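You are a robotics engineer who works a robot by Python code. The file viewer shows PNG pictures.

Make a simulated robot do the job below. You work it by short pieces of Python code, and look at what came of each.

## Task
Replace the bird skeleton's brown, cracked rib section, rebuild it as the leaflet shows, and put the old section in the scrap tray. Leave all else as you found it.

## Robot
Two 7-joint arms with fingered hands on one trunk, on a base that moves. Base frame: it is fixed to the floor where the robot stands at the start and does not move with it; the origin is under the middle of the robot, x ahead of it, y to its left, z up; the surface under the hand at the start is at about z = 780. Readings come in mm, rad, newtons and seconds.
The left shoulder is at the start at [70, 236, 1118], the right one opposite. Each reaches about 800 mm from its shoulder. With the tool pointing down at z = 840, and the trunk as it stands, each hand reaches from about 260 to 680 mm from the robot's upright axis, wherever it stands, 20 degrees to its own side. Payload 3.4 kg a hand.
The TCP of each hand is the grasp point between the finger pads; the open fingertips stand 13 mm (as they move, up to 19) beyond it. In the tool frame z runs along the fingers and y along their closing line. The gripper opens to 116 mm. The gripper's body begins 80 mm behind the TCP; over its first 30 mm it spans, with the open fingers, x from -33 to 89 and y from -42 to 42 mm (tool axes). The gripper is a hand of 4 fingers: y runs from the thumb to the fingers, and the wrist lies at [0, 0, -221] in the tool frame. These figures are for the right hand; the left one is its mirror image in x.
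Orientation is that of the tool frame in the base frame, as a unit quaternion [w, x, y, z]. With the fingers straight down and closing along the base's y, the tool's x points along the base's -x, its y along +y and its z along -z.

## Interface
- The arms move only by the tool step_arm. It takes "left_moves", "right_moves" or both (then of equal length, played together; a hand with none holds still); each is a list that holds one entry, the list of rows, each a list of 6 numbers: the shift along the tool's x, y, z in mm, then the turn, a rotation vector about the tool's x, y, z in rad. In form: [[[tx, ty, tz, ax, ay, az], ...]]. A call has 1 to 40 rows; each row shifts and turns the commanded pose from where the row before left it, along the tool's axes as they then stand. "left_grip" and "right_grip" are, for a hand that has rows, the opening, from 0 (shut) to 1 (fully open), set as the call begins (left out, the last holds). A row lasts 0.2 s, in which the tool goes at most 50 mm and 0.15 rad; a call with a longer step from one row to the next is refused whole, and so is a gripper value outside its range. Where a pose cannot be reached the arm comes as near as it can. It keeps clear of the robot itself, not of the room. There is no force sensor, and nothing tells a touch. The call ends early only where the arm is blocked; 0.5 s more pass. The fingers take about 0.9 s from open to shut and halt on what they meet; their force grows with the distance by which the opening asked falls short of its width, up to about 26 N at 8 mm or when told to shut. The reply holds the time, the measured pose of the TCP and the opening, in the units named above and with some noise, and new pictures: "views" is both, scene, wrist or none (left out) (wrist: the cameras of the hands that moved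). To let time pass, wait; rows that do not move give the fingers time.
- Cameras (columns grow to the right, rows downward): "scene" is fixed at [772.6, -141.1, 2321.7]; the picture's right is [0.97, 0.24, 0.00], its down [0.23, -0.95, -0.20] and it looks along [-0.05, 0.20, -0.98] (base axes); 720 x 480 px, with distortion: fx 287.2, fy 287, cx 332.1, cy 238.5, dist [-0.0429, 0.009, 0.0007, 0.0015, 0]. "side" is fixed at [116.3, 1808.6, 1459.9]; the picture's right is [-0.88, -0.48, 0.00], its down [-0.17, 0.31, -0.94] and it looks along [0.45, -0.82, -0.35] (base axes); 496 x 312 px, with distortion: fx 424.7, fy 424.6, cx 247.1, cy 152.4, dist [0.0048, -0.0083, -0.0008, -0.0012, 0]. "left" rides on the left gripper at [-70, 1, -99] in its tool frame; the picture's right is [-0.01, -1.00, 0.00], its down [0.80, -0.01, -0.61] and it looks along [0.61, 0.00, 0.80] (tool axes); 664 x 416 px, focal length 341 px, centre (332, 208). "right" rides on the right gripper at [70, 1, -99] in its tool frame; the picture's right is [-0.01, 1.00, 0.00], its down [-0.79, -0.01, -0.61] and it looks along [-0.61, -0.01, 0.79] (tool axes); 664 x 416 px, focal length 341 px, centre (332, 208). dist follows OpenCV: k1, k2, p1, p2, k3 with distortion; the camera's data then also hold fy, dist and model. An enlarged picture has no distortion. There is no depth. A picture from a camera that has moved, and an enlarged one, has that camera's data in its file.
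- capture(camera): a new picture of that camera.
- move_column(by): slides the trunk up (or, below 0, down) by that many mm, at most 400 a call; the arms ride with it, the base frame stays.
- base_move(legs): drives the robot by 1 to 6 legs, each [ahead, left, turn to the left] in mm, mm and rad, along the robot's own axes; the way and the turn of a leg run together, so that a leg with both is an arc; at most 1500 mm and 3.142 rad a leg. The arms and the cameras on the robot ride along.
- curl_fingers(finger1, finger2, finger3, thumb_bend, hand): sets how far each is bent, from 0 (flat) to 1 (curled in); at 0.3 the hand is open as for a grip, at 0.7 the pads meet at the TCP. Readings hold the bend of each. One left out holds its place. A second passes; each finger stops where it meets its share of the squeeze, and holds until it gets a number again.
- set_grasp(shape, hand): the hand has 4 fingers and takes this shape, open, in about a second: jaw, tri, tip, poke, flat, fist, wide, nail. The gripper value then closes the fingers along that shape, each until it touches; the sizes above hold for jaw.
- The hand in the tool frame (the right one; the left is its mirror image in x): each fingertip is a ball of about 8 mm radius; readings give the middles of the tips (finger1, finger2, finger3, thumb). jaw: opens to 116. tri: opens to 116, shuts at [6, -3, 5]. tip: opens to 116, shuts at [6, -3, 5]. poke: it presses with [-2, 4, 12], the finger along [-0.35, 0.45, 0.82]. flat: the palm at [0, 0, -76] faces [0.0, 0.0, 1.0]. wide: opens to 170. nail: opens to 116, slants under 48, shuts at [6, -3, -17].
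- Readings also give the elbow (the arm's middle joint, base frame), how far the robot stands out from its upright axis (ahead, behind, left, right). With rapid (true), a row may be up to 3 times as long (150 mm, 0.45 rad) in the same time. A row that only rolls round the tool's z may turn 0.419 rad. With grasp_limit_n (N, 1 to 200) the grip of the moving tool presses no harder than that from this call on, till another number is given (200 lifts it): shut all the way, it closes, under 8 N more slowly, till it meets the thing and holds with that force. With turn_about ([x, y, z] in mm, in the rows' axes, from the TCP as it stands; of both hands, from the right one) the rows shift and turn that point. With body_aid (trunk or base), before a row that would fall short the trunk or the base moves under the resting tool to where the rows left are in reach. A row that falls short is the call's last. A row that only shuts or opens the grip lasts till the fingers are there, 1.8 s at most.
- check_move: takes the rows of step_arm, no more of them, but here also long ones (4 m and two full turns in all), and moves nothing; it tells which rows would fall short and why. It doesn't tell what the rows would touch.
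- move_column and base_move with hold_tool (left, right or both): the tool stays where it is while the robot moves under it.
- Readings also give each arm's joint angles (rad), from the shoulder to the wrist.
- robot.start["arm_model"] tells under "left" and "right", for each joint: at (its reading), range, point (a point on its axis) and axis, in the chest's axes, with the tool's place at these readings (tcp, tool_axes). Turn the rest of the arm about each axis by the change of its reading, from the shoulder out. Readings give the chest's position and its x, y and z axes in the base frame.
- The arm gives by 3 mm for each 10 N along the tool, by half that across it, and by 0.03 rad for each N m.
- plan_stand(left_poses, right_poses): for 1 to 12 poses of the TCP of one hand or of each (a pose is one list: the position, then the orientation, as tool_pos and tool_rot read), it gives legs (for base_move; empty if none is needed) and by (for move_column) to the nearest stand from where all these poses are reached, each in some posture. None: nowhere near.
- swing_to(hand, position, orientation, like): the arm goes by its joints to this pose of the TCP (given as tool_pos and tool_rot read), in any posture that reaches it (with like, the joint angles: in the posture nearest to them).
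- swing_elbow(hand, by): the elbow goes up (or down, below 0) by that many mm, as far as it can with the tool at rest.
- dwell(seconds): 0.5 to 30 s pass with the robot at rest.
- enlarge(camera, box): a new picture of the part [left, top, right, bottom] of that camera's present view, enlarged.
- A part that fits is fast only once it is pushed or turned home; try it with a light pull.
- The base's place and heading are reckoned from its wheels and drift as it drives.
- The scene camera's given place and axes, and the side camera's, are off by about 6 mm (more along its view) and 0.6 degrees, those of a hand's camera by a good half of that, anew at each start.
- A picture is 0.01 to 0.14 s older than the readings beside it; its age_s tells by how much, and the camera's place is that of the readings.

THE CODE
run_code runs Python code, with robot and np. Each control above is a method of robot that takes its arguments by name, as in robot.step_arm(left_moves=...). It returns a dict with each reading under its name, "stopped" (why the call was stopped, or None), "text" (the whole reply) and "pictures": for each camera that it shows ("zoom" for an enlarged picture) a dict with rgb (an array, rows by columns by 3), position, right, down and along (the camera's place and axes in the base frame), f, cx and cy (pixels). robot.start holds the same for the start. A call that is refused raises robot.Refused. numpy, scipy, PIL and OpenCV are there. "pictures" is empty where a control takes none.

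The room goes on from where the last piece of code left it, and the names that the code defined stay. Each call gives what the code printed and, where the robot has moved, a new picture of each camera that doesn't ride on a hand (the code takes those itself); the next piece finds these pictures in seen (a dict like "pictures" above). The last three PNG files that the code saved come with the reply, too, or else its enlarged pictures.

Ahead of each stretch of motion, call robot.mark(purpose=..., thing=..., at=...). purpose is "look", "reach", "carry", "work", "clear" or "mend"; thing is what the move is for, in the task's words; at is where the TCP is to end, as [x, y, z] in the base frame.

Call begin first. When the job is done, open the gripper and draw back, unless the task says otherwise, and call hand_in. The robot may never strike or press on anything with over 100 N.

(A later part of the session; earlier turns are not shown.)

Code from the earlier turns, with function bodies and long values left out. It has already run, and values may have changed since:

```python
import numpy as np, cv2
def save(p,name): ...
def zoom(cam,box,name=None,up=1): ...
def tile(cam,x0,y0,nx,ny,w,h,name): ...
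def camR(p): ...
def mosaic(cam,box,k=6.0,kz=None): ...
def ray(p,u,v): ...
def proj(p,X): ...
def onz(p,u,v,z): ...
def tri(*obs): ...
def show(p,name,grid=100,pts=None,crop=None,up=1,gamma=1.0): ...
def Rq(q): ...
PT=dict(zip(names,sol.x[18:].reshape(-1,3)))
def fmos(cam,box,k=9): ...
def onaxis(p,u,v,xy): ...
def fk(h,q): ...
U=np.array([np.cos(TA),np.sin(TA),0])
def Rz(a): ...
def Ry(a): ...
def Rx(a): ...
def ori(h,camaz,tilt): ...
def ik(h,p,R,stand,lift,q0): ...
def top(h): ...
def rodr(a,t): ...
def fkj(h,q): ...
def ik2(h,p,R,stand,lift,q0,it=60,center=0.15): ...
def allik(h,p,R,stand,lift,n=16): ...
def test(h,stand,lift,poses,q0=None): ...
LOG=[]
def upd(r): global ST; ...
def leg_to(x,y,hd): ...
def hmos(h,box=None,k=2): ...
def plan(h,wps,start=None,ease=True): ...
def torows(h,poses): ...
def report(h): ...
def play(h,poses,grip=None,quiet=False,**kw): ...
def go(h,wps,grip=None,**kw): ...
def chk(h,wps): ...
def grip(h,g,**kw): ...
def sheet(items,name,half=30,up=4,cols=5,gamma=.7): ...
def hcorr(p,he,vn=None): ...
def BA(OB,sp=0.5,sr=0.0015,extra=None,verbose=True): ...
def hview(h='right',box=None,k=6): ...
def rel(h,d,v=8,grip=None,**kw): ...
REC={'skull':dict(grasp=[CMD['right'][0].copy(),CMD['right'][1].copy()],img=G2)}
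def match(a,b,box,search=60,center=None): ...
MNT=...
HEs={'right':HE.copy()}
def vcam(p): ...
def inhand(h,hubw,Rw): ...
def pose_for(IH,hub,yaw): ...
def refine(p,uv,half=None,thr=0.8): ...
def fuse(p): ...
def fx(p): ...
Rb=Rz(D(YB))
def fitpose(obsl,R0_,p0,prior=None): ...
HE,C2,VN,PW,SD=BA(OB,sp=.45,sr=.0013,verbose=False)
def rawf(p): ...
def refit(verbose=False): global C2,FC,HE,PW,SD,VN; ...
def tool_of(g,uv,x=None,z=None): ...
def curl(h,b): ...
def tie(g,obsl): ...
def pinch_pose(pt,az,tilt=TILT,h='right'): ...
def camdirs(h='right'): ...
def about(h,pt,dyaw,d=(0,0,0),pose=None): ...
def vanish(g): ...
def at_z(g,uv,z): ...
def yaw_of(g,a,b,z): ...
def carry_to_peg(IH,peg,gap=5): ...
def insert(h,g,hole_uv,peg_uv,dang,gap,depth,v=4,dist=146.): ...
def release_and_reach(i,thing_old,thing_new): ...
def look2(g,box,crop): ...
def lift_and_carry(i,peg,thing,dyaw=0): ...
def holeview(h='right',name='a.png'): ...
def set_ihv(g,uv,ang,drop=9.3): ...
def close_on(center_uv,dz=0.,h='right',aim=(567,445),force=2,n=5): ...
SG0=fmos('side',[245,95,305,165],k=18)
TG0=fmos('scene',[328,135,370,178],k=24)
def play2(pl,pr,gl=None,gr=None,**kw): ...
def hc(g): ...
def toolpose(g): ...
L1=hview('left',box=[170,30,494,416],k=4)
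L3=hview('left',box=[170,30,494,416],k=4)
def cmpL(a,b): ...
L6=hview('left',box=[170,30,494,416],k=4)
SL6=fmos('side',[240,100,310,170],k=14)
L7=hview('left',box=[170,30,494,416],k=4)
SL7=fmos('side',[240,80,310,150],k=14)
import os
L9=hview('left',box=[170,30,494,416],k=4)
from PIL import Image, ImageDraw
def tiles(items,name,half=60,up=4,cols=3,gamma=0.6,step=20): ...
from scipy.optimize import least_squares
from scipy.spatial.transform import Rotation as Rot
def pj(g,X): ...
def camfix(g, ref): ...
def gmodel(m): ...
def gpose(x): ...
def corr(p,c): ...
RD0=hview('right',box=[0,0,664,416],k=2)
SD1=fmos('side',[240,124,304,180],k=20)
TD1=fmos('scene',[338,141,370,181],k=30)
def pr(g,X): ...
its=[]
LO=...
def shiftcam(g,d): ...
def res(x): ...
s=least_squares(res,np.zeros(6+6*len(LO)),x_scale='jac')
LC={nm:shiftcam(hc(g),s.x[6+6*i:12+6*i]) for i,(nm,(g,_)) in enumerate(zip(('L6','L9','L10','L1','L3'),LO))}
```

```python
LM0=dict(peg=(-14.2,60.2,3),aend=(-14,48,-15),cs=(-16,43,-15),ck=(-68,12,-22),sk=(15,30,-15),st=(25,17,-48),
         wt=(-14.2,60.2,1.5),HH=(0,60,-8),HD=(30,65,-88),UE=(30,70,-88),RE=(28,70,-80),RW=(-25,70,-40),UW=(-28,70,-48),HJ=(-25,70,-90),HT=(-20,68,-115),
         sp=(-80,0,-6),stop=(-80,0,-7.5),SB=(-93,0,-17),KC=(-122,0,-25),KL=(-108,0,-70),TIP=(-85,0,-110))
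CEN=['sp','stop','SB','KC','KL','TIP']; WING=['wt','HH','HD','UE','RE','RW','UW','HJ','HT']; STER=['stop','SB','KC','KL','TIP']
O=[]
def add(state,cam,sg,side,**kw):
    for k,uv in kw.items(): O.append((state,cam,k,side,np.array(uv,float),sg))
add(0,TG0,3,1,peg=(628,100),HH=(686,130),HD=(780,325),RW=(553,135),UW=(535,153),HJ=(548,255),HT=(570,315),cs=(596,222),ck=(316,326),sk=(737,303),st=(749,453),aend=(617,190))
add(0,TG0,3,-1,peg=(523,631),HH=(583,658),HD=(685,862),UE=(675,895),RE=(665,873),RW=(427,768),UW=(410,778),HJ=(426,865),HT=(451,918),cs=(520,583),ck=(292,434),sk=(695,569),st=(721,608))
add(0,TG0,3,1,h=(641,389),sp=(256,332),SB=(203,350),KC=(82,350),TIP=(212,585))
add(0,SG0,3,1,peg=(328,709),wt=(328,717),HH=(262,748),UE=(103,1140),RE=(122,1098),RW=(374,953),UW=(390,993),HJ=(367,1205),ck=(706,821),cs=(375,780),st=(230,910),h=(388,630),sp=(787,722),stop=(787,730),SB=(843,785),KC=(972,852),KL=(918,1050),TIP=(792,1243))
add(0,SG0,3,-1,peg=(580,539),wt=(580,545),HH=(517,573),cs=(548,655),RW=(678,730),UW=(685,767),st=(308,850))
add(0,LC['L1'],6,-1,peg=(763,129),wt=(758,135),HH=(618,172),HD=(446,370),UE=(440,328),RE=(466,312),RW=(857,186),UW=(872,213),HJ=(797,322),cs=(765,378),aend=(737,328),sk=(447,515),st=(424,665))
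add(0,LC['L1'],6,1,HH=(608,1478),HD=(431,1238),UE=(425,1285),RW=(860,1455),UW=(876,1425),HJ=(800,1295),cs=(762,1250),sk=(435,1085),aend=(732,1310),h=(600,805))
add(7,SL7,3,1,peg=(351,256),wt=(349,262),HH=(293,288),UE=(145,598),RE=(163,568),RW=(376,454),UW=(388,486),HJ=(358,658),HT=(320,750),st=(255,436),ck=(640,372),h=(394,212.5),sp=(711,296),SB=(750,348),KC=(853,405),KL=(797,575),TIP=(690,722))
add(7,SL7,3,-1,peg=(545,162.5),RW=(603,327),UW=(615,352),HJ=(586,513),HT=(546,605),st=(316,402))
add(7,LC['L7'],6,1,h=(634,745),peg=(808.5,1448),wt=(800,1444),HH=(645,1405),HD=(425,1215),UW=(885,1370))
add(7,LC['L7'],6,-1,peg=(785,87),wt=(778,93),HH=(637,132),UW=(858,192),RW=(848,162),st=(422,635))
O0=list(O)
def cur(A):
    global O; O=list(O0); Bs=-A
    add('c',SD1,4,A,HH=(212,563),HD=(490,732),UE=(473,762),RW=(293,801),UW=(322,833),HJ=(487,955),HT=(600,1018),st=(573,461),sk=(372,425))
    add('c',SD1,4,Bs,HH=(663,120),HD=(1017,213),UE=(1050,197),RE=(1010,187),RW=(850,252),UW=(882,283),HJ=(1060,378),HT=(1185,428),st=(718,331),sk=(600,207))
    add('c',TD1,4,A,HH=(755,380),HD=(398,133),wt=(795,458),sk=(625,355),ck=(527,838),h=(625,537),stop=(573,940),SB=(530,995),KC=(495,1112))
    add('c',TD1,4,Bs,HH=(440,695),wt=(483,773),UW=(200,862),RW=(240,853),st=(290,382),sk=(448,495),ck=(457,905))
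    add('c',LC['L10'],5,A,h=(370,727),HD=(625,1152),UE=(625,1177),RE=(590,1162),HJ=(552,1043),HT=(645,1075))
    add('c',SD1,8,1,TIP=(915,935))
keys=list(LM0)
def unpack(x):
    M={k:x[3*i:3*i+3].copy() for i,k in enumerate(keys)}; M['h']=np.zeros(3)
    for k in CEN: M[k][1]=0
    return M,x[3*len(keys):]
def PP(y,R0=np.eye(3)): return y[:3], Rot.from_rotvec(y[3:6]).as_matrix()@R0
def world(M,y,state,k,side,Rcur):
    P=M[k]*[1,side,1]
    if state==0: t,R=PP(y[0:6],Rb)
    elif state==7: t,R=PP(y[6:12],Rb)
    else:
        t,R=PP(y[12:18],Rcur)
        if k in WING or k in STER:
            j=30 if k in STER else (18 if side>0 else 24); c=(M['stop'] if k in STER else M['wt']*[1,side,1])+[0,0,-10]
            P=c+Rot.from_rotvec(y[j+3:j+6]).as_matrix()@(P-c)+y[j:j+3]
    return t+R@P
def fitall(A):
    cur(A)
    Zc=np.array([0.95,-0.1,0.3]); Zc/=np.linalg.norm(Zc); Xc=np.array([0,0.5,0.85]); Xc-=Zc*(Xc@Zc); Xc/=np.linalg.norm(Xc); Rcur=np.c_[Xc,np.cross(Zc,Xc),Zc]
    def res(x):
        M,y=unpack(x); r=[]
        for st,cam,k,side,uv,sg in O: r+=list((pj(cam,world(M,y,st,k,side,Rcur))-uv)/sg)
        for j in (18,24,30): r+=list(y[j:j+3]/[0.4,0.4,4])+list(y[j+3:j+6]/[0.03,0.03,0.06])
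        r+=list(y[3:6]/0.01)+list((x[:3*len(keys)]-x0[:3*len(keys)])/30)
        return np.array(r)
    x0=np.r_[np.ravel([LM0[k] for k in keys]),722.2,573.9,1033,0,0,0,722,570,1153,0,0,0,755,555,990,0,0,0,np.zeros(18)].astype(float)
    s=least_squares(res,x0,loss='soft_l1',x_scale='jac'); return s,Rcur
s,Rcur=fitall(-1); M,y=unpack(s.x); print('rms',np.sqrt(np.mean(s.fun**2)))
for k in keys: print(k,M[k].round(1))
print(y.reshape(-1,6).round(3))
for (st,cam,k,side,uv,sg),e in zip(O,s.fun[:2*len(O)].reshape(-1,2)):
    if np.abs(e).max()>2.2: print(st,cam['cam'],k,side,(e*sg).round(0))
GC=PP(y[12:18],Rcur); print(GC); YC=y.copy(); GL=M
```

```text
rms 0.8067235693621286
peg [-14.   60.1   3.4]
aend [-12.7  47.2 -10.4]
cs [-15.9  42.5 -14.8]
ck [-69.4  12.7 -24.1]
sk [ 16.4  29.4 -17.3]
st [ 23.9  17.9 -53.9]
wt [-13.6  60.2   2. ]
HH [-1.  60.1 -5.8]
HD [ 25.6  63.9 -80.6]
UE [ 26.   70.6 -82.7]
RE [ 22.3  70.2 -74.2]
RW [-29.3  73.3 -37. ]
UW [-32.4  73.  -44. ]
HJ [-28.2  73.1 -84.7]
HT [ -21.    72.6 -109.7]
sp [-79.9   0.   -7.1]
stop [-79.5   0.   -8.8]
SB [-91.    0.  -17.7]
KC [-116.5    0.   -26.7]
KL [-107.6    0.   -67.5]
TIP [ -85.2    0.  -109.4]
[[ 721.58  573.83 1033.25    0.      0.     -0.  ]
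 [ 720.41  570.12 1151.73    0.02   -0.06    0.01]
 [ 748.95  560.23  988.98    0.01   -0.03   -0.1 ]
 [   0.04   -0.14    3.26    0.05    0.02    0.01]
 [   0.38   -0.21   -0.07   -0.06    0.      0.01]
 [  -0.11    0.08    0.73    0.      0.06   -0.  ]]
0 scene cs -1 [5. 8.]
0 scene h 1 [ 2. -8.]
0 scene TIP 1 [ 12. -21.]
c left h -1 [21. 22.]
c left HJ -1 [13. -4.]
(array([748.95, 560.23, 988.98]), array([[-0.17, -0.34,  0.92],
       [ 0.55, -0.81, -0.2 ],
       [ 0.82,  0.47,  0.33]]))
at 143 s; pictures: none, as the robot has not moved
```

```python
import shutil; print(shutil.which('gcc'),shutil.which('cc'),os.cpu_count())
try:
    import numba; print('numba')
except Exception as e: print(e)
RO=np.r_[PW['rod'][:2],0]-[0.4,0,0]
def b2w(P): return RO+Rb@np.asarray(P,float)
def mirror(near,far,cam=SD1,extra=()):
    def f(P):
        r=list(pj(cam,b2w(P))-near)
        if far is not None: r+=list(pj(cam,b2w(P*[1,-1,1]))-far)
        for c,s,uv in extra: r+=list(pj(c,b2w(P*[1,s,1]))-uv)
        return r
    s=least_squares(f,[-20,25,980.]); return s.x.round(1),np.abs(s.fun).max().round(0)
print('crack1',mirror((686,367),(768,286),extra=[(TD1,1,(288,240))]))
print('tip1',mirror((873,381),(927,323),extra=[(TD1,1,(108,273))]))
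print('crack2',mirror((685,448),(768,362),extra=[(TD1,1,(285,285))]))
print('tip2',mirror((868,461),(924,404)))
for n,f in [((860,546),(922,487)),((858,625),(918,563)),((860,699),(915,638)),((855,778),(913,715))]: print('tip',mirror(n,f))
print('b2 rib1',mirror((620,350),None,extra=[(TD1,1,(355,237)),(LC['L1'],1,(810,1035)),(LC['L1'],-1,(820,575))]))
print('b1 rib1',mirror((505,295),None,extra=[(TD1,-1,(470,490))]))
print('b2 rib3',mirror((585,533),None,extra=[(TD1,1,(360,262))]))
L11=hview('left',box=[0,0,664,416],k=2)
show(L11,'a.png',gamma=0.7)
L12=hview('left',box=[170,100,494,416],k=4)
show(L12,'b.png',gamma=0.7)
SH=fmos('side',[240,66,290,112],k=20); show(SH,'c.png',gamma=0.7)
```

```text
None None 2
No module named 'numba'
crack1 (array([ -37. ,   20.7, 1001.8]), np.float64(9.0))
tip1 (array([ -67.2,   11.2, 1001.2]), np.float64(12.0))
crack2 (array([-37.1,  20.6, 987.7]), np.float64(7.0))
tip2 (array([-67.3,  14.3, 987.4]), np.float64(3.0))
tip (array([-66.9,  15.2, 972.4]), np.float64(2.0))
tip (array([-66.8,  15.2, 958.4]), np.float64(3.0))
tip (array([-67.2,  14.3, 945. ]), np.float64(3.0))
tip (array([-67. ,  14.8, 930.8]), np.float64(3.0))
b2 rib1 (array([ -24.5,   25. , 1002.2]), np.float64(17.0))
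b1 rib1 (array([  -2. ,   20.2, 1007.6]), np.float64(12.0))
b2 rib3 (array([-26.1,  34.7, 974.2]), np.float64(3.0))
at 143 s; pictures: a.png, b.png, c.png
```

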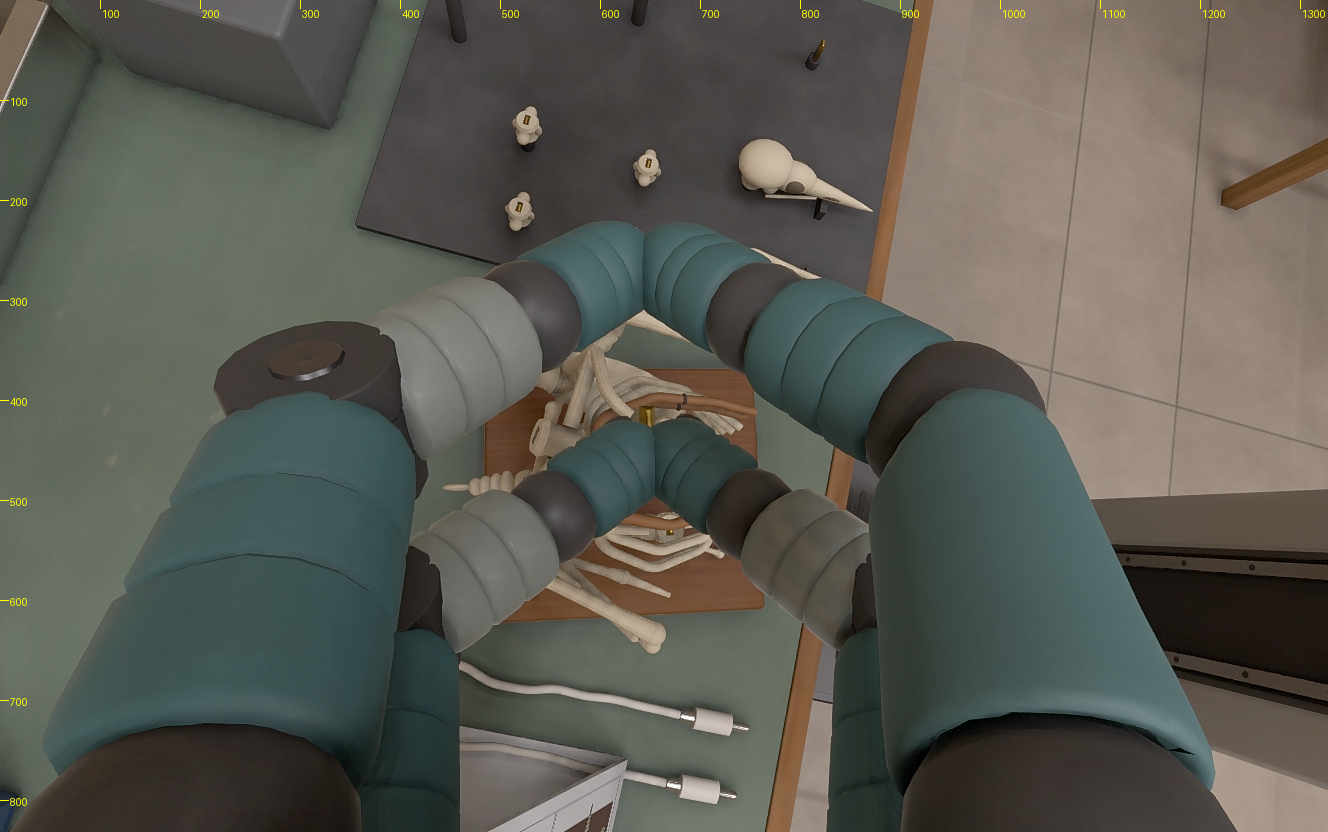

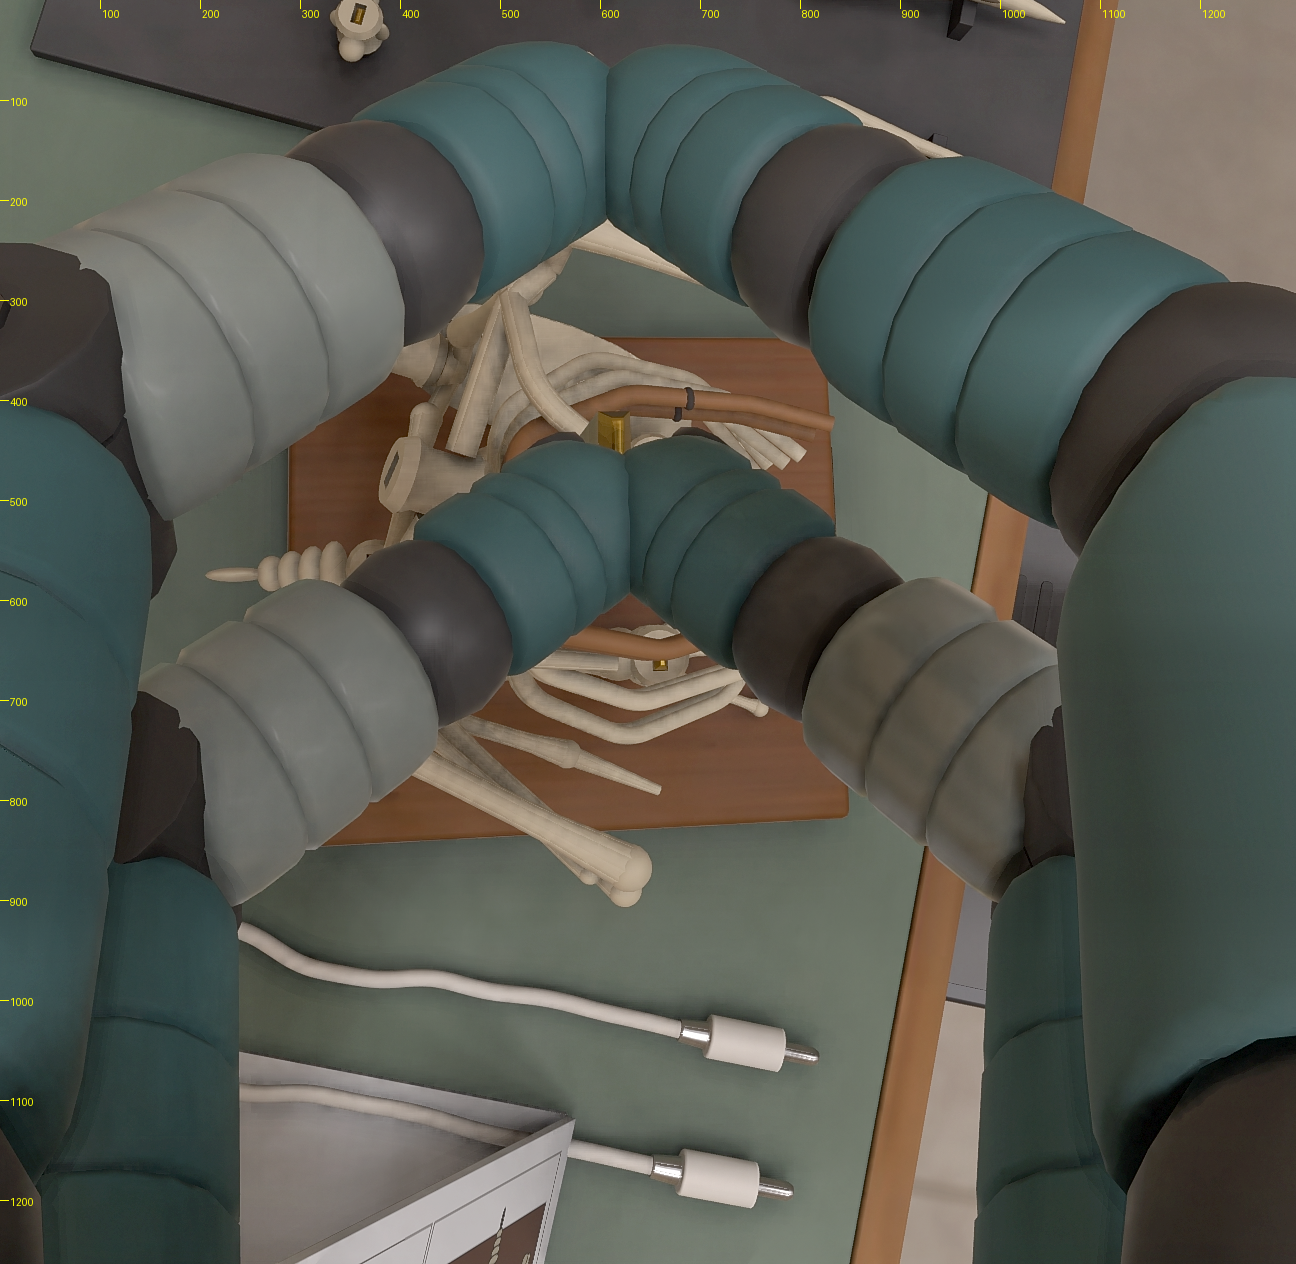

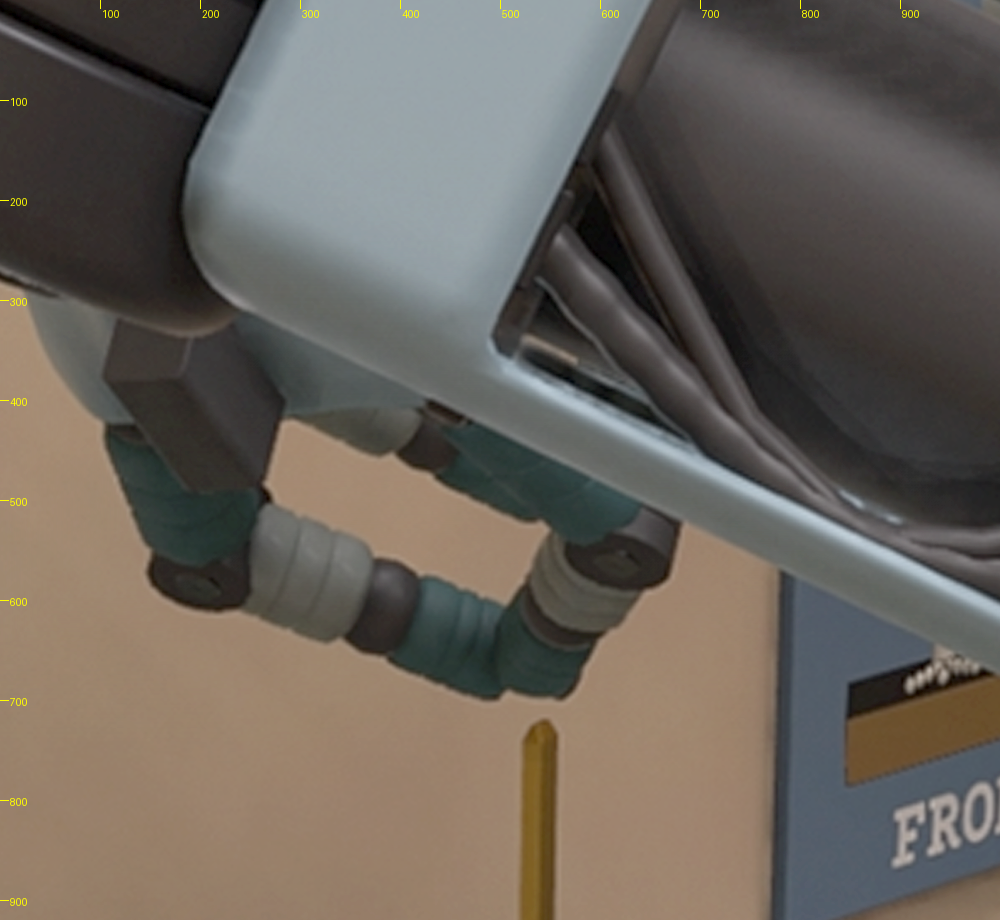

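```python
def rayp(c,uv): 
    d=c['along']+c['right']*(uv[0]-c['cx'])/c['f']+c['down']*(uv[1]-c['cy'])/c['f']; return d/np.linalg.norm(d)
def tl(g,uv,x,rad=None):
    c=hc(g); p,R=toolpose(g); o=R.T@(c['position']-p); d=R.T@rayp(c,uv); t=(x-o[0])/d[0]
    return (o+t*d).round(1), (None if rad is None else round(rad*t*(rayp(c,uv)@c['along'])/c['f'],1))
print('closed left')
for n,uv,x,r in [('tipL',(610,270),-19,48),('dipL',(527,310),-19,53),('pipLface',(306,358),-31,95),('dipR',(763,315),-19,55),('pipR',(957,428),-19,88),('baseR',(1045,880),-19,150),('baseL',(205,885),-19,155),
                 ('ftipL',(622,457),19,38),('ftipR',(688,456),19,38),('fdipL',(552,514),19,44),('fdipR',(750,512),19,43),('fmidL',(480,565),19,58)]: print(n,tl(L11,uv,x,r))
print('open right')
for n,uv,x,r in [('tipL',(382,286),19,47),('dipL',(320,340),19,54),('pipL',(150,485),19,100),('tipR',(912,281),19,47),('dipR',(972,335),19,55),('pipRface',(1160,403),31,None),('ftipL',(433,452),-19,37),('fdipL',(384,520),-19,44),('ftipR',(872,446),-19,37),('fdipR',(917,515),-19,44),('baseL',(230,830),19,160)]: print(n,tl(RD0,uv,x,r))
print('gap 22 left')
for n,uv,x in [('fdipL',(195,905),19),('fdipR',(1020,900),19),('ftipL',(335,775),19),('ftipR',(895,775),19)]: print(n,tl(L1,uv,x))
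print(len(LOG)); 
seenb={}
for r in LOG:
    try:
        for h in('left','right'):
            if r[h+'_shape']=='jaw': seenb[round(r[h+'_bend'][1],2)]=r[h+'_fingertips'][1]
    except Exception as e: pass
for k in sorted(seenb): print(k,seenb[k])
```

```text
closed left
tipL (array([-19. ,   5.3,   3.4]), np.float64(7.5))
dipL (array([-19. ,  16.3,  -9.7]), np.float64(7.5))
pipLface (array([-31. ,  30.9, -41.1]), np.float64(8.9))
dipR (array([-19. , -17.1, -10.6]), np.float64(7.8))
pipR (array([-19. , -35.7, -36.1]), np.float64(9.8))
baseR (array([-19. , -25.7, -80.1]), np.float64(9.1))
baseL (array([-19. ,  24.7, -80.2]), np.float64(9.2))
ftipL (array([19. ,  4.3,  2.5]), np.float64(7.2))
ftipR (array([19. , -8.2,  2.9]), np.float64(7.2))
fdipL (array([ 19. ,  15.8, -12.5]), np.float64(7.6))
fdipR (array([ 19. , -18.5, -11.9]), np.float64(7.5))
fmidL (array([ 19. ,  25.8, -23.8]), np.float64(9.2))
open right
tipL (array([ 19. , -45.1,   5.5]), np.float64(8.0))
dipL (array([ 19. , -48.5, -12.3]), np.float64(8.0))
pipL (array([ 19. , -55. , -43.7]), np.float64(11.2))
tipR (array([19. , 44.5,  5.2]), np.float64(7.9))
dipR (array([ 19. ,  48.1, -12.8]), np.float64(8.1))
pipRface (array([ 31. ,  51.1, -46.5]), None)
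ftipL (array([-19., -45.,   7.]), np.float64(7.6))
fdipL (array([-19. , -48.8, -12.2]), np.float64(8.0))
ftipR (array([-19. ,  45. ,   7.5]), np.float64(7.6))
fdipR (array([-19. ,  48.3, -12.2]), np.float64(8.0))
baseL (array([ 19. , -28. , -79.5]), np.float64(11.2))
gap 22 left
fdipL (array([ 19. ,  35.5, -12.3]), None)
fdipR (array([ 19. , -36. , -11.3]), None)
ftipL (array([19. , 26.5,  5.1]), None)
ftipR (array([ 19. , -27.6,   5.5]), None)
58
0.3 [18.7, 65.8, 4.8]
0.45 [-19.0, 44.8, 4.1]
0.46 [-18.7, 41.6, 5.4]
0.5 [-18.6, 37.5, 4.3]
0.53 [-19.3, 32.0, 4.6]
0.56 [-19.6, 27.7, 4.4]
0.57 [19.0, 27.4, 5.4]
0.58 [-18.9, 25.9, 3.3]
0.62 [-18.7, 19.3, 4.3]
0.63 [-19.0, 17.9, 5.4]
0.65 [-18.8, 15.0, 4.6]
0.66 [-18.9, 13.8, 5.4]
0.67 [19.3, 11.9, 3.8]
0.68 [19.3, 11.9, 3.8]
0.69 [18.5, 10.5, 3.2]
0.73 [18.8, 4.0, 1.0]
at 143 s; pictures: none, as the robot has not moved
```

```python
import cv2
def mk(l): return dict(a=np.array([x[0] for x in l],float),b=np.array([x[1] for x in l],float),r=np.array([x[2] for x in l],float),n=[x[3] for x in l])
def xf(C,t,R): return dict(a=C['a']@R.T+t,b=C['b']@R.T+t,r=C['r'],n=C['n'])
def cat(*Cs): return dict(a=np.vstack([c['a'] for c in Cs]),b=np.vstack([c['b'] for c in Cs]),r=np.concatenate([c['r'] for c in Cs]),n=sum([list(c['n']) for c in Cs],[]))
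def segd(A,Bc):
    p1=A['a'][:,None];d1=(A['b']-A['a'])[:,None];p2=Bc['a'][None];d2=(Bc['b']-Bc['a'])[None]
    r=p1-p2;a=(d1*d1).sum(-1)+1e-9;e=(d2*d2).sum(-1)+1e-9;f=(d2*r).sum(-1);c=(d1*r).sum(-1);b=(d1*d2).sum(-1)
    den=a*e-b*b; s=np.clip(np.where(den>1e-6,(b*f-c*e)/np.maximum(den,1e-6),0),0,1)
    t=np.clip((b*s+f)/e,0,1); s=np.clip((b*t-c)/a,0,1)
    c1=p1+d1*s[...,None]; c2=p2+d2*t[...,None]
    return np.linalg.norm(c1-c2,axis=-1)-A['r'][:,None]-Bc['r'][None],c1,c2
def near(A,Bc,n=5):
    d=segd(A,Bc)[0]; idx=np.dstack(np.unravel_index(np.argsort(d,axis=None)[:n],d.shape))[0]
    return [(A['n'][i],Bc['n'][j],round(float(d[i,j]),1)) for i,j in idx]
def ribcaps(i):
    z=1001.5-14.15*i; w=[26,28,34.5,37,39,38][i]; y1=[19,20,22,24,26,24][i]; l=[]
    for s in (1,-1):
        pts=[(3,6*s,z+6.5),(0,y1*s,z+5.5),(-24,w*s,z+1.5),(-47,(w*0.45+9)*s,z-0.3),(-67,14.3*s,z)]
        l+=[(pts[k],pts[k+1],2.3,f'rib{i}{"+" if s>0 else "-"}{k}') for k in range(4)]
    l+=[((8,0,z+7),(14,0,z+7),3.8,f'sp{i}')]
    return l
def skel(top=0):
    l=[((0,0,1010-28.3*(top//2)),(0,0,1126),3.2,'rod'),((0,0,915),(0,0,1006-28.3*(top//2)),8,'spine')]
    for i in range(top,6): l+=ribcaps(i)
    l+=[((5,0,890),(5,0,912),12,'pelvis'),((0,0,805),(0,0,885),5,'post'),((30,0,884),(30,0,890),8,'tailhub'),((38,0,893),(72,0,893),5,'tail'),((10,0,880),(30,0,876),4,'taillink')]
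    for s in (1,-1): l+=[((0,12*s,903),(-35,26*s,900),4.5,'femur'),((-42,26.3*s,810),(-42,26.3*s,903),7.7,'leg'),((-50,26*s,808),(-98,26*s,808),3,'toe')]
    return xf(mk(l),RO,Rb)
SKEL=skel()
G=GL; m_=np.array([1,-1,1.])
def girdlecaps():
    l=[((0,0,-7),(0,0,-13),7.8,'hub')]
    for s,nm in ((1,'B'),(-1,'A')):
        f=lambda P:np.array(P,float)*[1,s,1]
        l+=[(f((0,7,-10)),f(G['aend']+[0,0,-1]),3.1,'arm'+nm),(f(G['aend']+[0,0,-2]),f((-14,58,-21)),3,'link'+nm),(f((-14,60.1,-21)),f((-14,60.1,-21.1)),6.5,'seat'+nm),(f((-14,60.1,-17)),f((-14,60.1,1)),2.6,'peg'+nm),
            (f(G['cs']),f(G['ck']),3.4,'cor'+nm),(f(G['ck']),f((-79,2,-30)),2.4,'fl'+nm),(f((-9,42,-14.5)),f(G['sk']),2.7,'scap'+nm),(f(G['sk']),f(G['st']),2.3,'hook'+nm)]
    l+=[((-80,0,-31),(-80,0,-31.1),6.5,'seatS'),((-80,0,-27),(-80,0,-9),2.6,'pegS')]
    return mk(l)
def wingcaps(s,nm):
    f=lambda P:np.array(P,float)*[1,s,1]
    return mk([(f((-13.8,60.1,-4)),f((-13.8,60.1,-11)),7.6,'whub'+nm),(f(G['HH']),f(G['HH']+[0,0,-.1]),5.2,'head'+nm),(f(G['HH']),f(G['HD']),3.8,'hum'+nm),(f(G['UE']),f(G['UW']),2.8,'ulna'+nm),(f(G['RE']),f(G['RW']),2.0,'rad'+nm),(f(G['UW']),f(G['HJ']),2.8,'hand'+nm),(f(G['HJ']),f(G['HT']),2,'fing'+nm)])
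def sterncaps():
    l=[((-80,0,-15),(-80,0,-21),7.6,'shub'),((-91,-4,-17.7),(-91,4,-17.7),6,'sball'),((-92,0,-25),G['KC'],1.5,'keel1'),(G['KC'],G['KL'],1.5,'keel2'),(G['KL'],G['TIP'],1.5,'keel3'),((-102,0,-28),(-97,0,-80),1.5,'keel4')]
    for s in (1,-1): l+=[((-91,8*s,-25),(-86,12*s,-65),1.8,'plate'),((-86,12*s,-65),(-84,3*s,-108),1.8,'plate')]
    return mk(l)
GIR,WB,WA,STN=girdlecaps(),wingcaps(1,'B'),wingcaps(-1,'A'),sterncaps()
ASM=cat(GIR,xf(WB,np.array([0,0,3.2]),np.eye(3)),WA,STN)
def draw(g,Cs,name=None,gamma=0.75,cols=((0,255,255),(255,0,255),(255,255,0),(0,255,0))):
    im=np.ascontiguousarray((255*(g['rgb']/255.)**gamma).astype(np.uint8))
    for C,col in zip(Cs,cols):
        for a,b,r in zip(C['a'],C['b'],C['r']):
            za,zb=(a-g['position'])@g['along'],(b-g['position'])@g['along']
            if min(za,zb)<15: continue
            pa,pb=pj(g,a),pj(g,b); ra,rb=r*g['f']/za,r*g['f']/zb; d=pb-pa; L=np.linalg.norm(d); n=np.array([-d[1],d[0]])/(L+1e-9)
            I=lambda p:tuple(int(v) for v in np.clip(p,-5000,5000))
            for s in (1,-1): cv2.line(im,I(pa+s*n*ra),I(pb+s*n*rb),col,1,cv2.LINE_AA)
            cv2.circle(im,I(pa),int(ra),col,1,cv2.LINE_AA); cv2.circle(im,I(pb),int(rb),col,1,cv2.LINE_AA)
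    if name: Image.fromarray(im).save(name)
    return im
AW=xf(ASM,*GC)
draw(SD1,[SKEL,AW],'a.png'); draw(TD1,[SKEL,AW],'b.png'); draw(hc(L12),[SKEL,AW],'c.png')
print(near(AW,SKEL,12))
```

```text
[('hookB', 'rib0-1', -1.7), ('plate', 'leg', -0.9), ('hookA', 'rib2+1', -0.3), ('hookA', 'rib2+0', -0.3), ('hub', 'sp2', 1.1), ('scapB', 'rib0-1', 1.6), ('armA', 'sp2', 1.9), ('hookA', 'rib1+1', 2.6), ('scapB', 'rib0-0', 2.6), ('hookB', 'rib0-0', 2.7), ('hub', 'spine', 3.0), ('hub', 'rib2-0', 3.5)]
at 143 s; pictures: a.png, b.png, c.png
```

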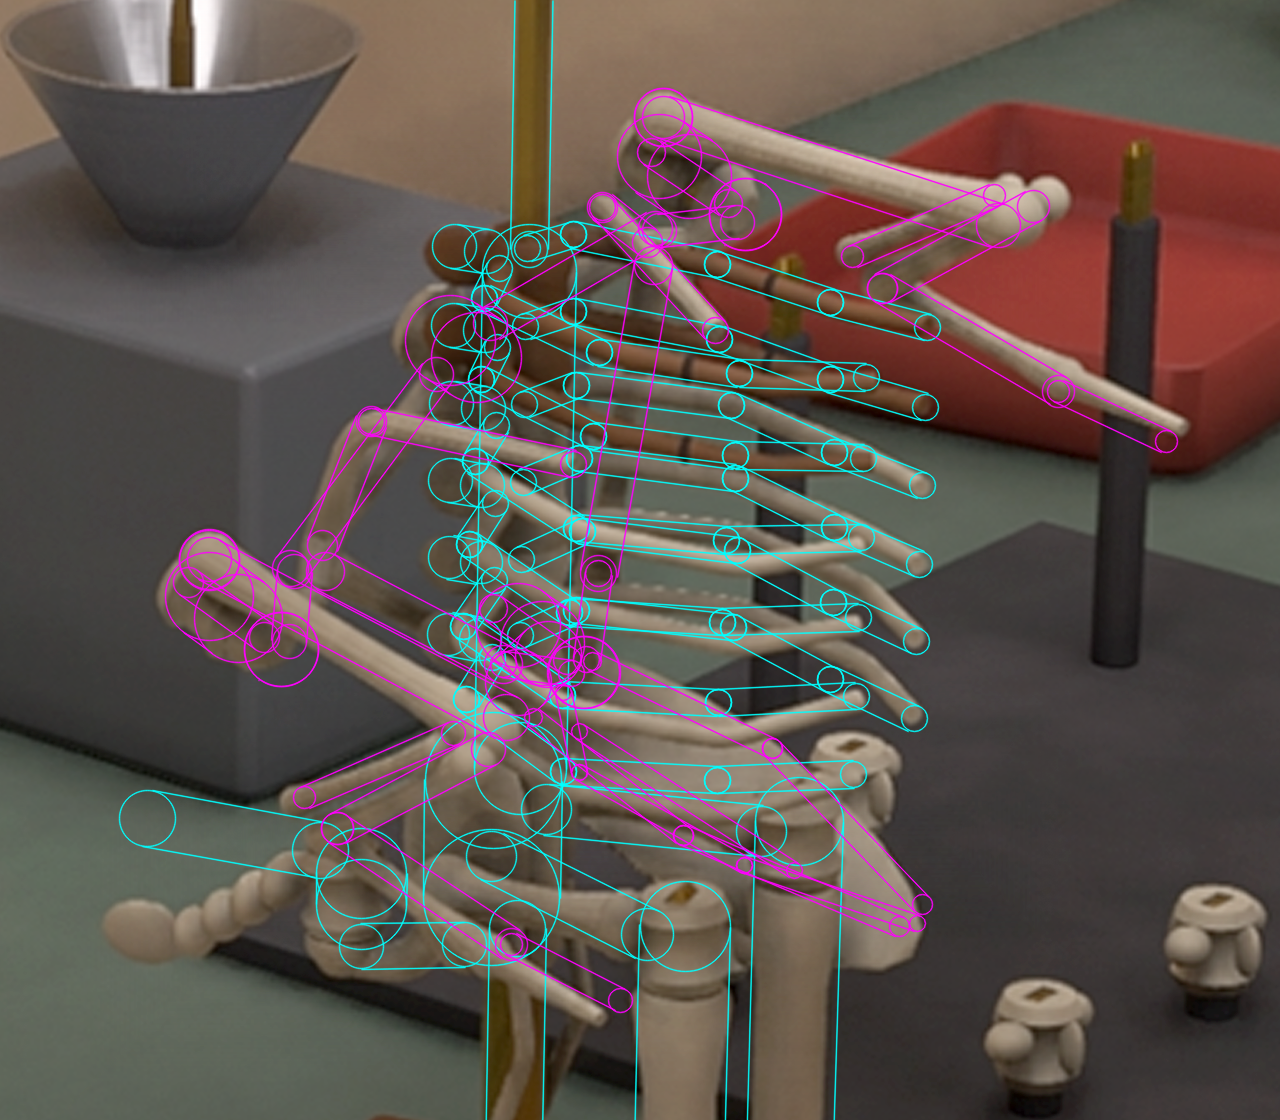

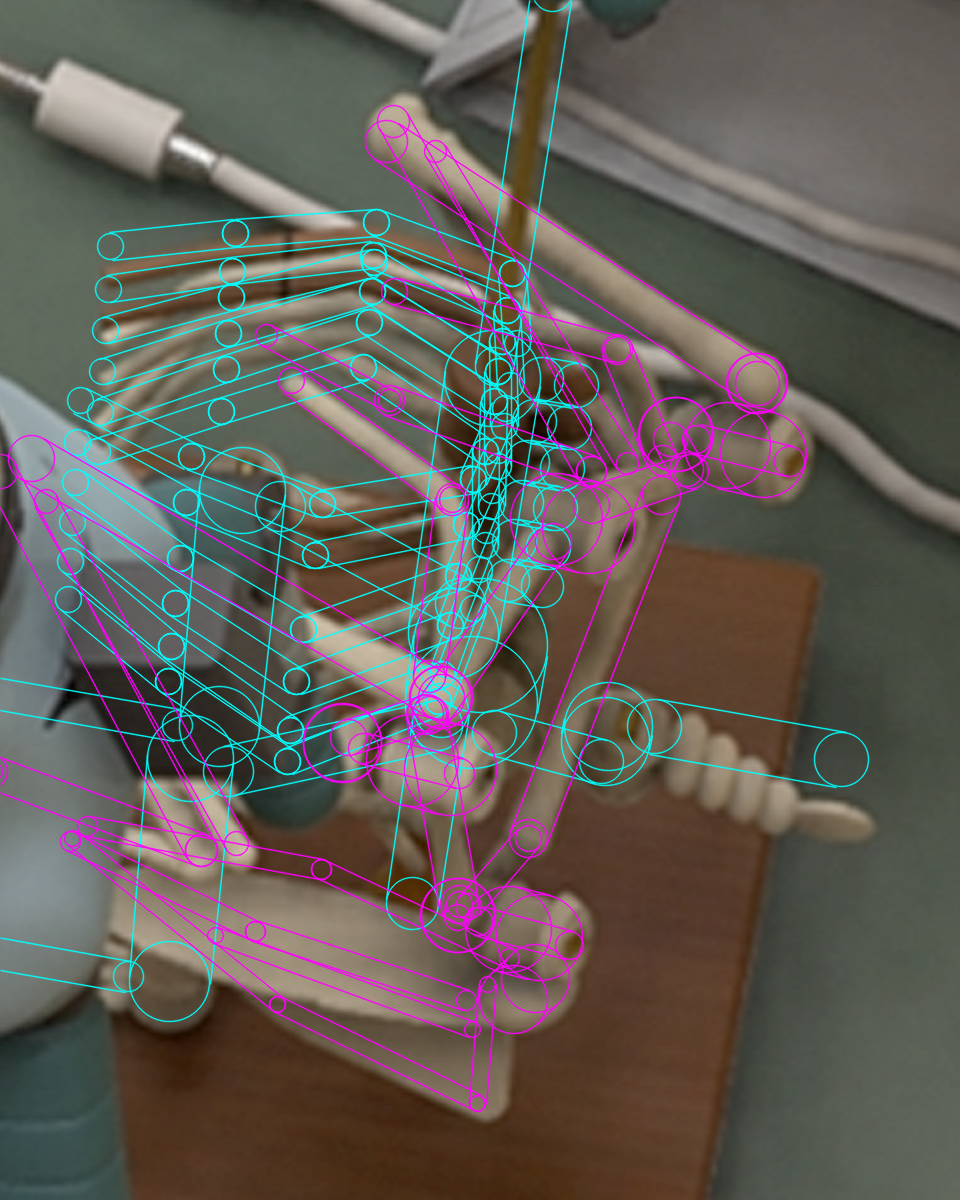

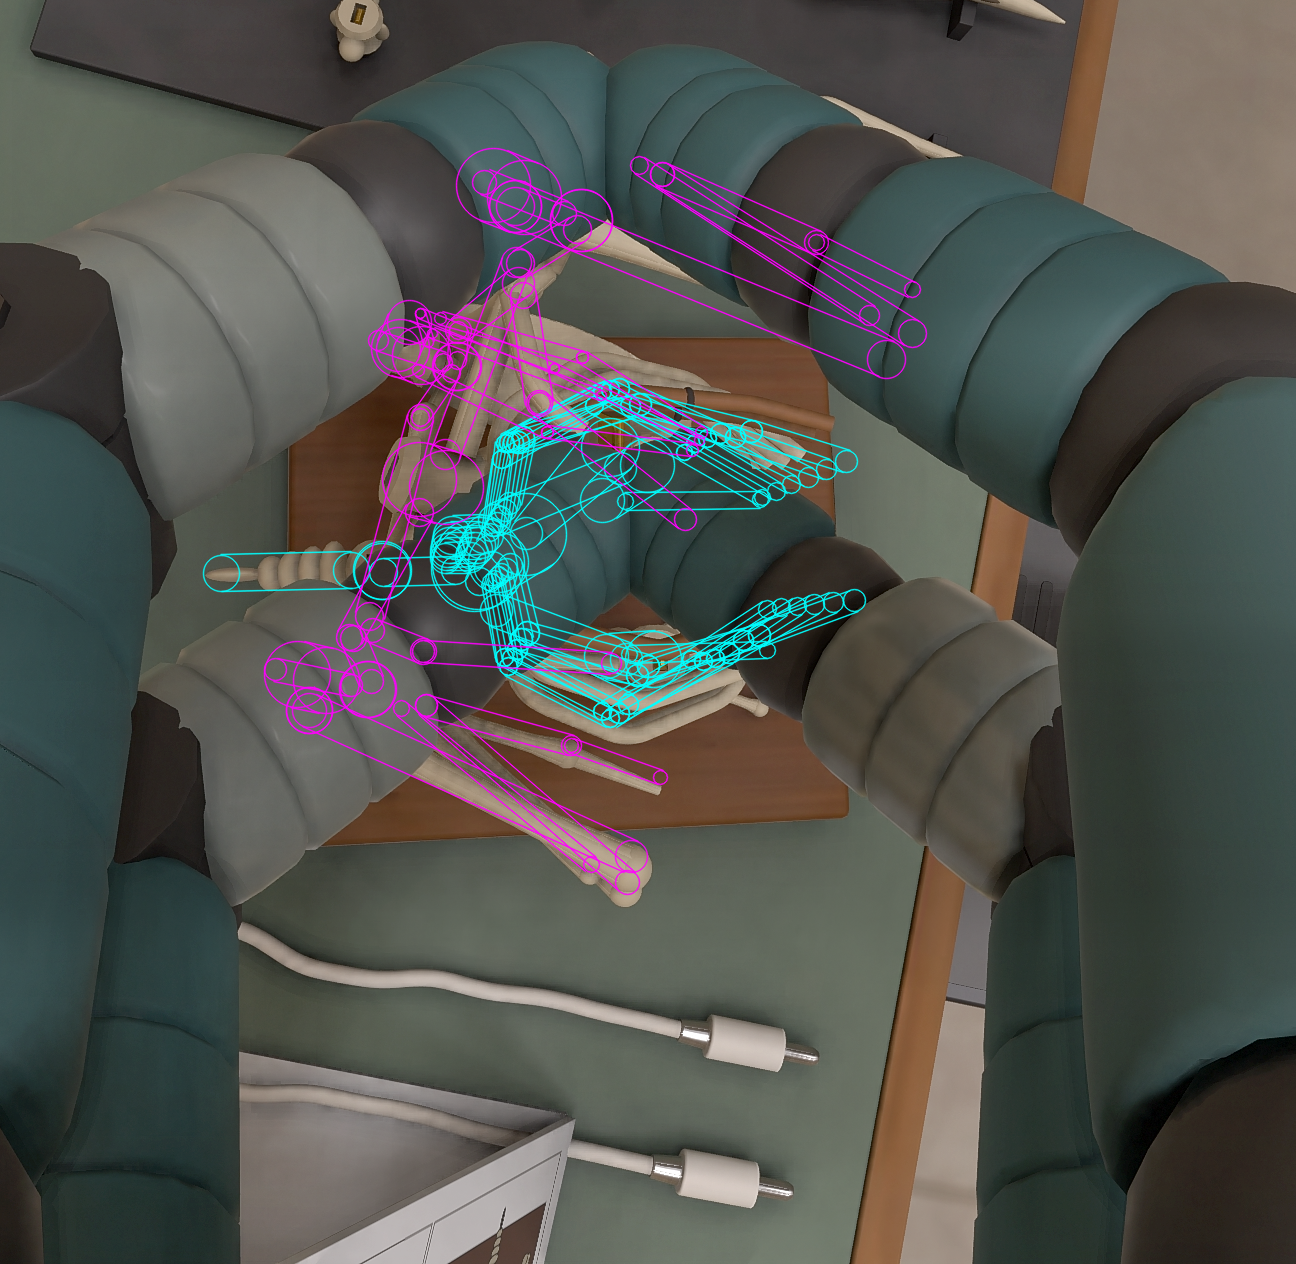

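```python
for uv in [(690,605),(820,575),(920,592),(1085,660),(690,990),(810,1035),(920,1018)]:
    print((Rb.T@(onz(LC['L1'],*uv,1003)-RO)).round(1),end=' ')
def ribcaps(i):
    z=1001.5-14.15*i; w=[24,26,35,38,40,39][i]; y1=[17,18,22,24,26,24][i]; y3=[18.5,20,27,29,30,29][i]; l=[]
    for s in (1,-1):
        pts=[(3,6*s,z+6),(0,y1*s,z+4),(-24,w*s,z+1),(-47,y3*s,z-(0.3 if i<2 else 1.5)),(-67,(12 if i==0 else 14.3)*s,z)]
        l+=[(pts[k],pts[k+1],2.3,f'rib{i}{"+" if s>0 else "-"}{k}') for k in range(4)]
    l+=[((8,0,z+5),(14,0,z+5),4,f'sp{i}')]
    return l
def skel(top=0):
    l=[((0,0,1010-28.3*(top//2)),(0,0,1126),3.2,'rod'),((0,0,915),(0,0,1004-28.3*(top//2)),8,'spine')]
    for i in range(top,6): l+=ribcaps(i)
    l+=[((5,0,890),(5,0,910),12,'pelvis'),((0,0,805),(0,0,885),5,'post'),((30,0,882),(30,0,888),8,'tailhub'),((38,0,890),(72,0,875),5,'tail'),((10,0,880),(30,0,874),4,'taillink')]
    for s in (1,-1): l+=[((0,14*s,901),(-35,26*s,900),4.5,'femur'),((-42,26.3*s,810),(-42,26.3*s,903),7.7,'leg'),((-50,26*s,808),(-98,26*s,808),3,'toe')]
    return xf(mk(l),RO,Rb)
SKEL=skel()
def finger(yt):
    a=np.radians(np.interp(yt,[0,6,27,45,66],[39,36,27,11,-10])); T=np.array([yt,np.interp(yt,[0,4,8],[-2,1.5,5])]); Dp=T+18.5*np.array([np.sin(a),-np.cos(a)]); Bs=np.array([26,-80.])
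    d=Dp-Bs; L=min(np.linalg.norm(d),75.4); u=d/np.linalg.norm(d); l1=(43**2-32.5**2+L*L)/(2*L); P=Bs+u*l1+np.array([u[1],-u[0]])*np.sqrt(max(43**2-l1*l1,0))
    return T,Dp,P,Bs
from functools import lru_cache
@lru_cache(None)
def handcaps(h,yts,body=True):
    # yts: half openings of (x=+19,y+),(x=+19,y-),(x=-19,y+),(x=-19,y-)
    l=[]
    for (x,s),yt in zip(((19,1),(19,-1),(-19,1),(-19,-1)),yts):
        T,Dp,P,Bs=finger(yt); f=lambda q:(x,s*q[0],q[1]); nm=f'{"+" if x>0 else "-"}x{"+" if s>0 else "-"}y'
        m=Dp+(P-Dp)*0.2
        l+=[(f(T),f(Dp),8,'tip'+nm),(f(m),f(P),9.8,'mid'+nm),(f(P),f(Bs),11.5,'prox'+nm)]
    if body:
        cx=-70 if h=='left' else 70
        l+=[((x,-27,-92),(x,27,-92),16,'palm') for x in (-17,0,17)]+[((0,0,-122),(0,0,-240),43,'wrist'),((cx*1.08,0,-108),(cx*1.2,0,-122),19,'cam')]
    return mk(l)
print(finger(6),finger(45),finger(66))
ENV=cat(SKEL,AW)
def clear(h,p,R,yts,E): return segd(xf(handcaps(h,tuple(yts)),p,R),E)[0].min()
def bar(C,n): i=C['n'].index(n); return C['a'][i],C['b'][i]
rng2=np.random.default_rng(0)
def cagepose(x,n,px):
    a,b=bar(AW,n); R=Rot.from_rotvec(x[:3]).as_matrix(); P=a+(b-a)*np.clip(x[3],0.1,0.9)
    return P-R@np.array([px,np.clip(x[4],-8,8),np.clip(x[5],-35,-11)]),R
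def score(x,n,px,h='left',verbose=False):
    p,R=cagepose(x,n,px); a,b=bar(AW,n); c=abs(R[:,0]@(b-a))/np.linalg.norm(b-a)
    best=-99
    for other in (8,30,66):
        sc=min(clear(h,p,R,((y,y,max(other,y),max(other,y)) if px>0 else (max(other,y),max(other,y),y,y)),ENV) for y in (8,18))
        if sc>best: best,bo=sc,other
    pen=max(0,0.6-c)*40+max(0,-0.45-R[:,2]@np.r_[U[:2],0])*40+max(0,R[2,2]-0.05)*40
    if verbose: return best,bo,p,R
    return min(best,5)-pen
import time; t0=time.time(); RES={}
for n in ('armB','corB','armA','corA'):
    cand=[]
    for it in range(1200):
        x=np.r_[Rot.random(random_state=rng2.integers(1e9)).as_rotvec(),rng2.uniform(.2,.8),0,rng2.uniform(-25,-12)]; px=rng2.choice([19,-19])
        R=Rot.from_rotvec(x[:3]).as_matrix(); a,b=bar(AW,n)
        if abs(R[:,0]@(b-a))/np.linalg.norm(b-a)<0.55 or R[2,2]>0.1 or R[:2,2]@U[:2]<-0.5: continue
        cand.append((score(x,n,px),x,px))
    cand.sort(key=lambda c:-c[0]); out=[]
    for sc,x,px in cand[:5]:
        for it in range(250):
            x2=x+rng2.normal(size=6)*[.1,.1,.1,.08,1.5,2]*rng2.choice([1,.3]); s2=score(x2,n,px)
            if s2>sc: sc,x=s2,x2
        out.append((sc,x,px)); b_,bo,p,R=score(x,n,px,verbose=True)
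        print(n,round(sc,1),'other',bo,'px',px,'s',x[3:].round(1),'p',p.round(0),'x',R[:,0].round(2),'z',R[:,2].round(2))
    RES[n]=out
print(time.time()-t0)
```

```text
[  -9.4  -21.9 1003. ] [ -24.   -25.3 1003. ] [ -35.2  -23.5 1003. ] [ -53.7  -16.  1003. ] [  -9.5   20.7 1003. ] [ -22.7   25.6 1003. ] [ -34.9   23.7 1003. ] (array([6.  , 3.25]), array([ 16.87, -11.72]), array([ 35.81, -38.13]), array([ 26., -80.])) (array([45.,  5.]), array([ 48.53, -13.16]), array([ 51.68, -45.51]), array([ 26., -80.])) (array([66.,  5.]), array([ 62.79, -13.22]), array([ 48.41, -43.3 ]), array([ 26., -80.]))
armB -1.9 other 30 px 19 s [  0.5   3.5 -18.9] p [728. 512. 988.] x [-0.5   0.83 -0.24] z [-0.58 -0.52 -0.63]
armB 1.6 other 66 px -19 s [  0.6  -4.6 -12.9] p [720. 515. 986.] x [-0.03 -0.99  0.1 ] z [-0.43 -0.08 -0.9 ]
armB -0.4 other 66 px -19 s [  0.4   0.1 -17.3] p [735. 520. 978.] x [ 0.27 -0.95  0.13] z [-0.16 -0.18 -0.97]
armB 1.9 other 66 px 19 s [  0.5   5.5 -17. ] p [722. 515. 985.] x [-0.17  0.96 -0.21] z [-0.47 -0.27 -0.84]
armB -4.5 other 8 px -19 s [  0.5   1.1 -18.4] p [745. 516. 987.] x [ 0.12 -0.91  0.4 ] z [ 0.6  -0.25 -0.76]
corB 5 other 66 px 19 s [  0.7   1.5 -18.9] p [741. 523. 924.] x [-0.63  0.47  0.62] z [-0.04  0.78 -0.63]
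corB 3.6 other 30 px -19 s [  0.7  -1.  -15.9] p [741. 515. 923.] x [ 0.82 -0.31 -0.48] z [-0.4   0.29 -0.87]
corB 4.3 other 30 px -19 s [  0.4  -1.  -12.7] p [732. 520. 947.] x [ 0.48 -0.4  -0.78] z [-0.3   0.76 -0.57]
corB 3.3 other 30 px 19 s [  0.3   0.8 -15.5] p [736. 516. 949.] x [-0.73  0.47  0.5 ] z [-0.3   0.44 -0.85]
corB 5 other 66 px -19 s [  0.8  -1.6 -15.3] p [739. 523. 922.] x [ 0.64 -0.29 -0.71] z [-0.28  0.78 -0.57]
armA 0.3 other 8 px 19 s [  0.7   0.8 -23.5] p [770. 594. 938.] x [-0.71 -0.71  0.05] z [ 0.15 -0.21 -0.97]
armA -2.8 other 30 px 19 s [  0.5  -1.1 -15.3] p [762. 584. 947.] x [-0.92 -0.2   0.33] z [-0.32 -0.11 -0.94]
armA -1.9 other 66 px -19 s [ 0.7  1.1 -9.8] p [736. 571. 965.] x [-0.66 -0.44  0.61] z [-0.4  -0.48 -0.78]
armA 0.7 other 8 px 19 s [  0.8   1.9 -18.8] p [766. 598. 936.] x [-0.61 -0.76  0.23] z [-0.06 -0.25 -0.97]
armA -2.1 other 66 px 19 s [ 0.4 -1.3 -9.1] p [765. 583. 958.] x [-0.83 -0.54  0.13] z [ 0.22 -0.54 -0.82]
corA -2.1 other 8 px -19 s [  0.9  -3.  -13.6] p [758. 563. 919.] x [0.86 0.44 0.27] z [-0.27  0.83 -0.48]
corA 0.3 other 30 px 19 s [  0.9  -4.5 -18.8] p [749. 527. 903.] x [-0.42  0.91  0.07] z [-0.4  -0.11 -0.91]
corA -6.6 other 66 px 19 s [  0.3  -3.4 -16.4] p [728. 572. 955.] x [ 0.69 -0.52 -0.5 ] z [-0.62 -0.79 -0.02]
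corA 1.7 other 66 px -19 s [ 1.  -1.2 -4.5] p [745. 537. 900.] x [ 0.24 -0.65 -0.72] z [-0.21  0.69 -0.69]
corA -4.2 other 8 px -19 s [-0.1  5.4 -9.7] p [773. 578. 953.] x [0.83 0.25 0.5 ] z [ 0.27 -0.96  0.03]
23.24337673187256
at 143 s; pictures: none, as the robot has not moved
```

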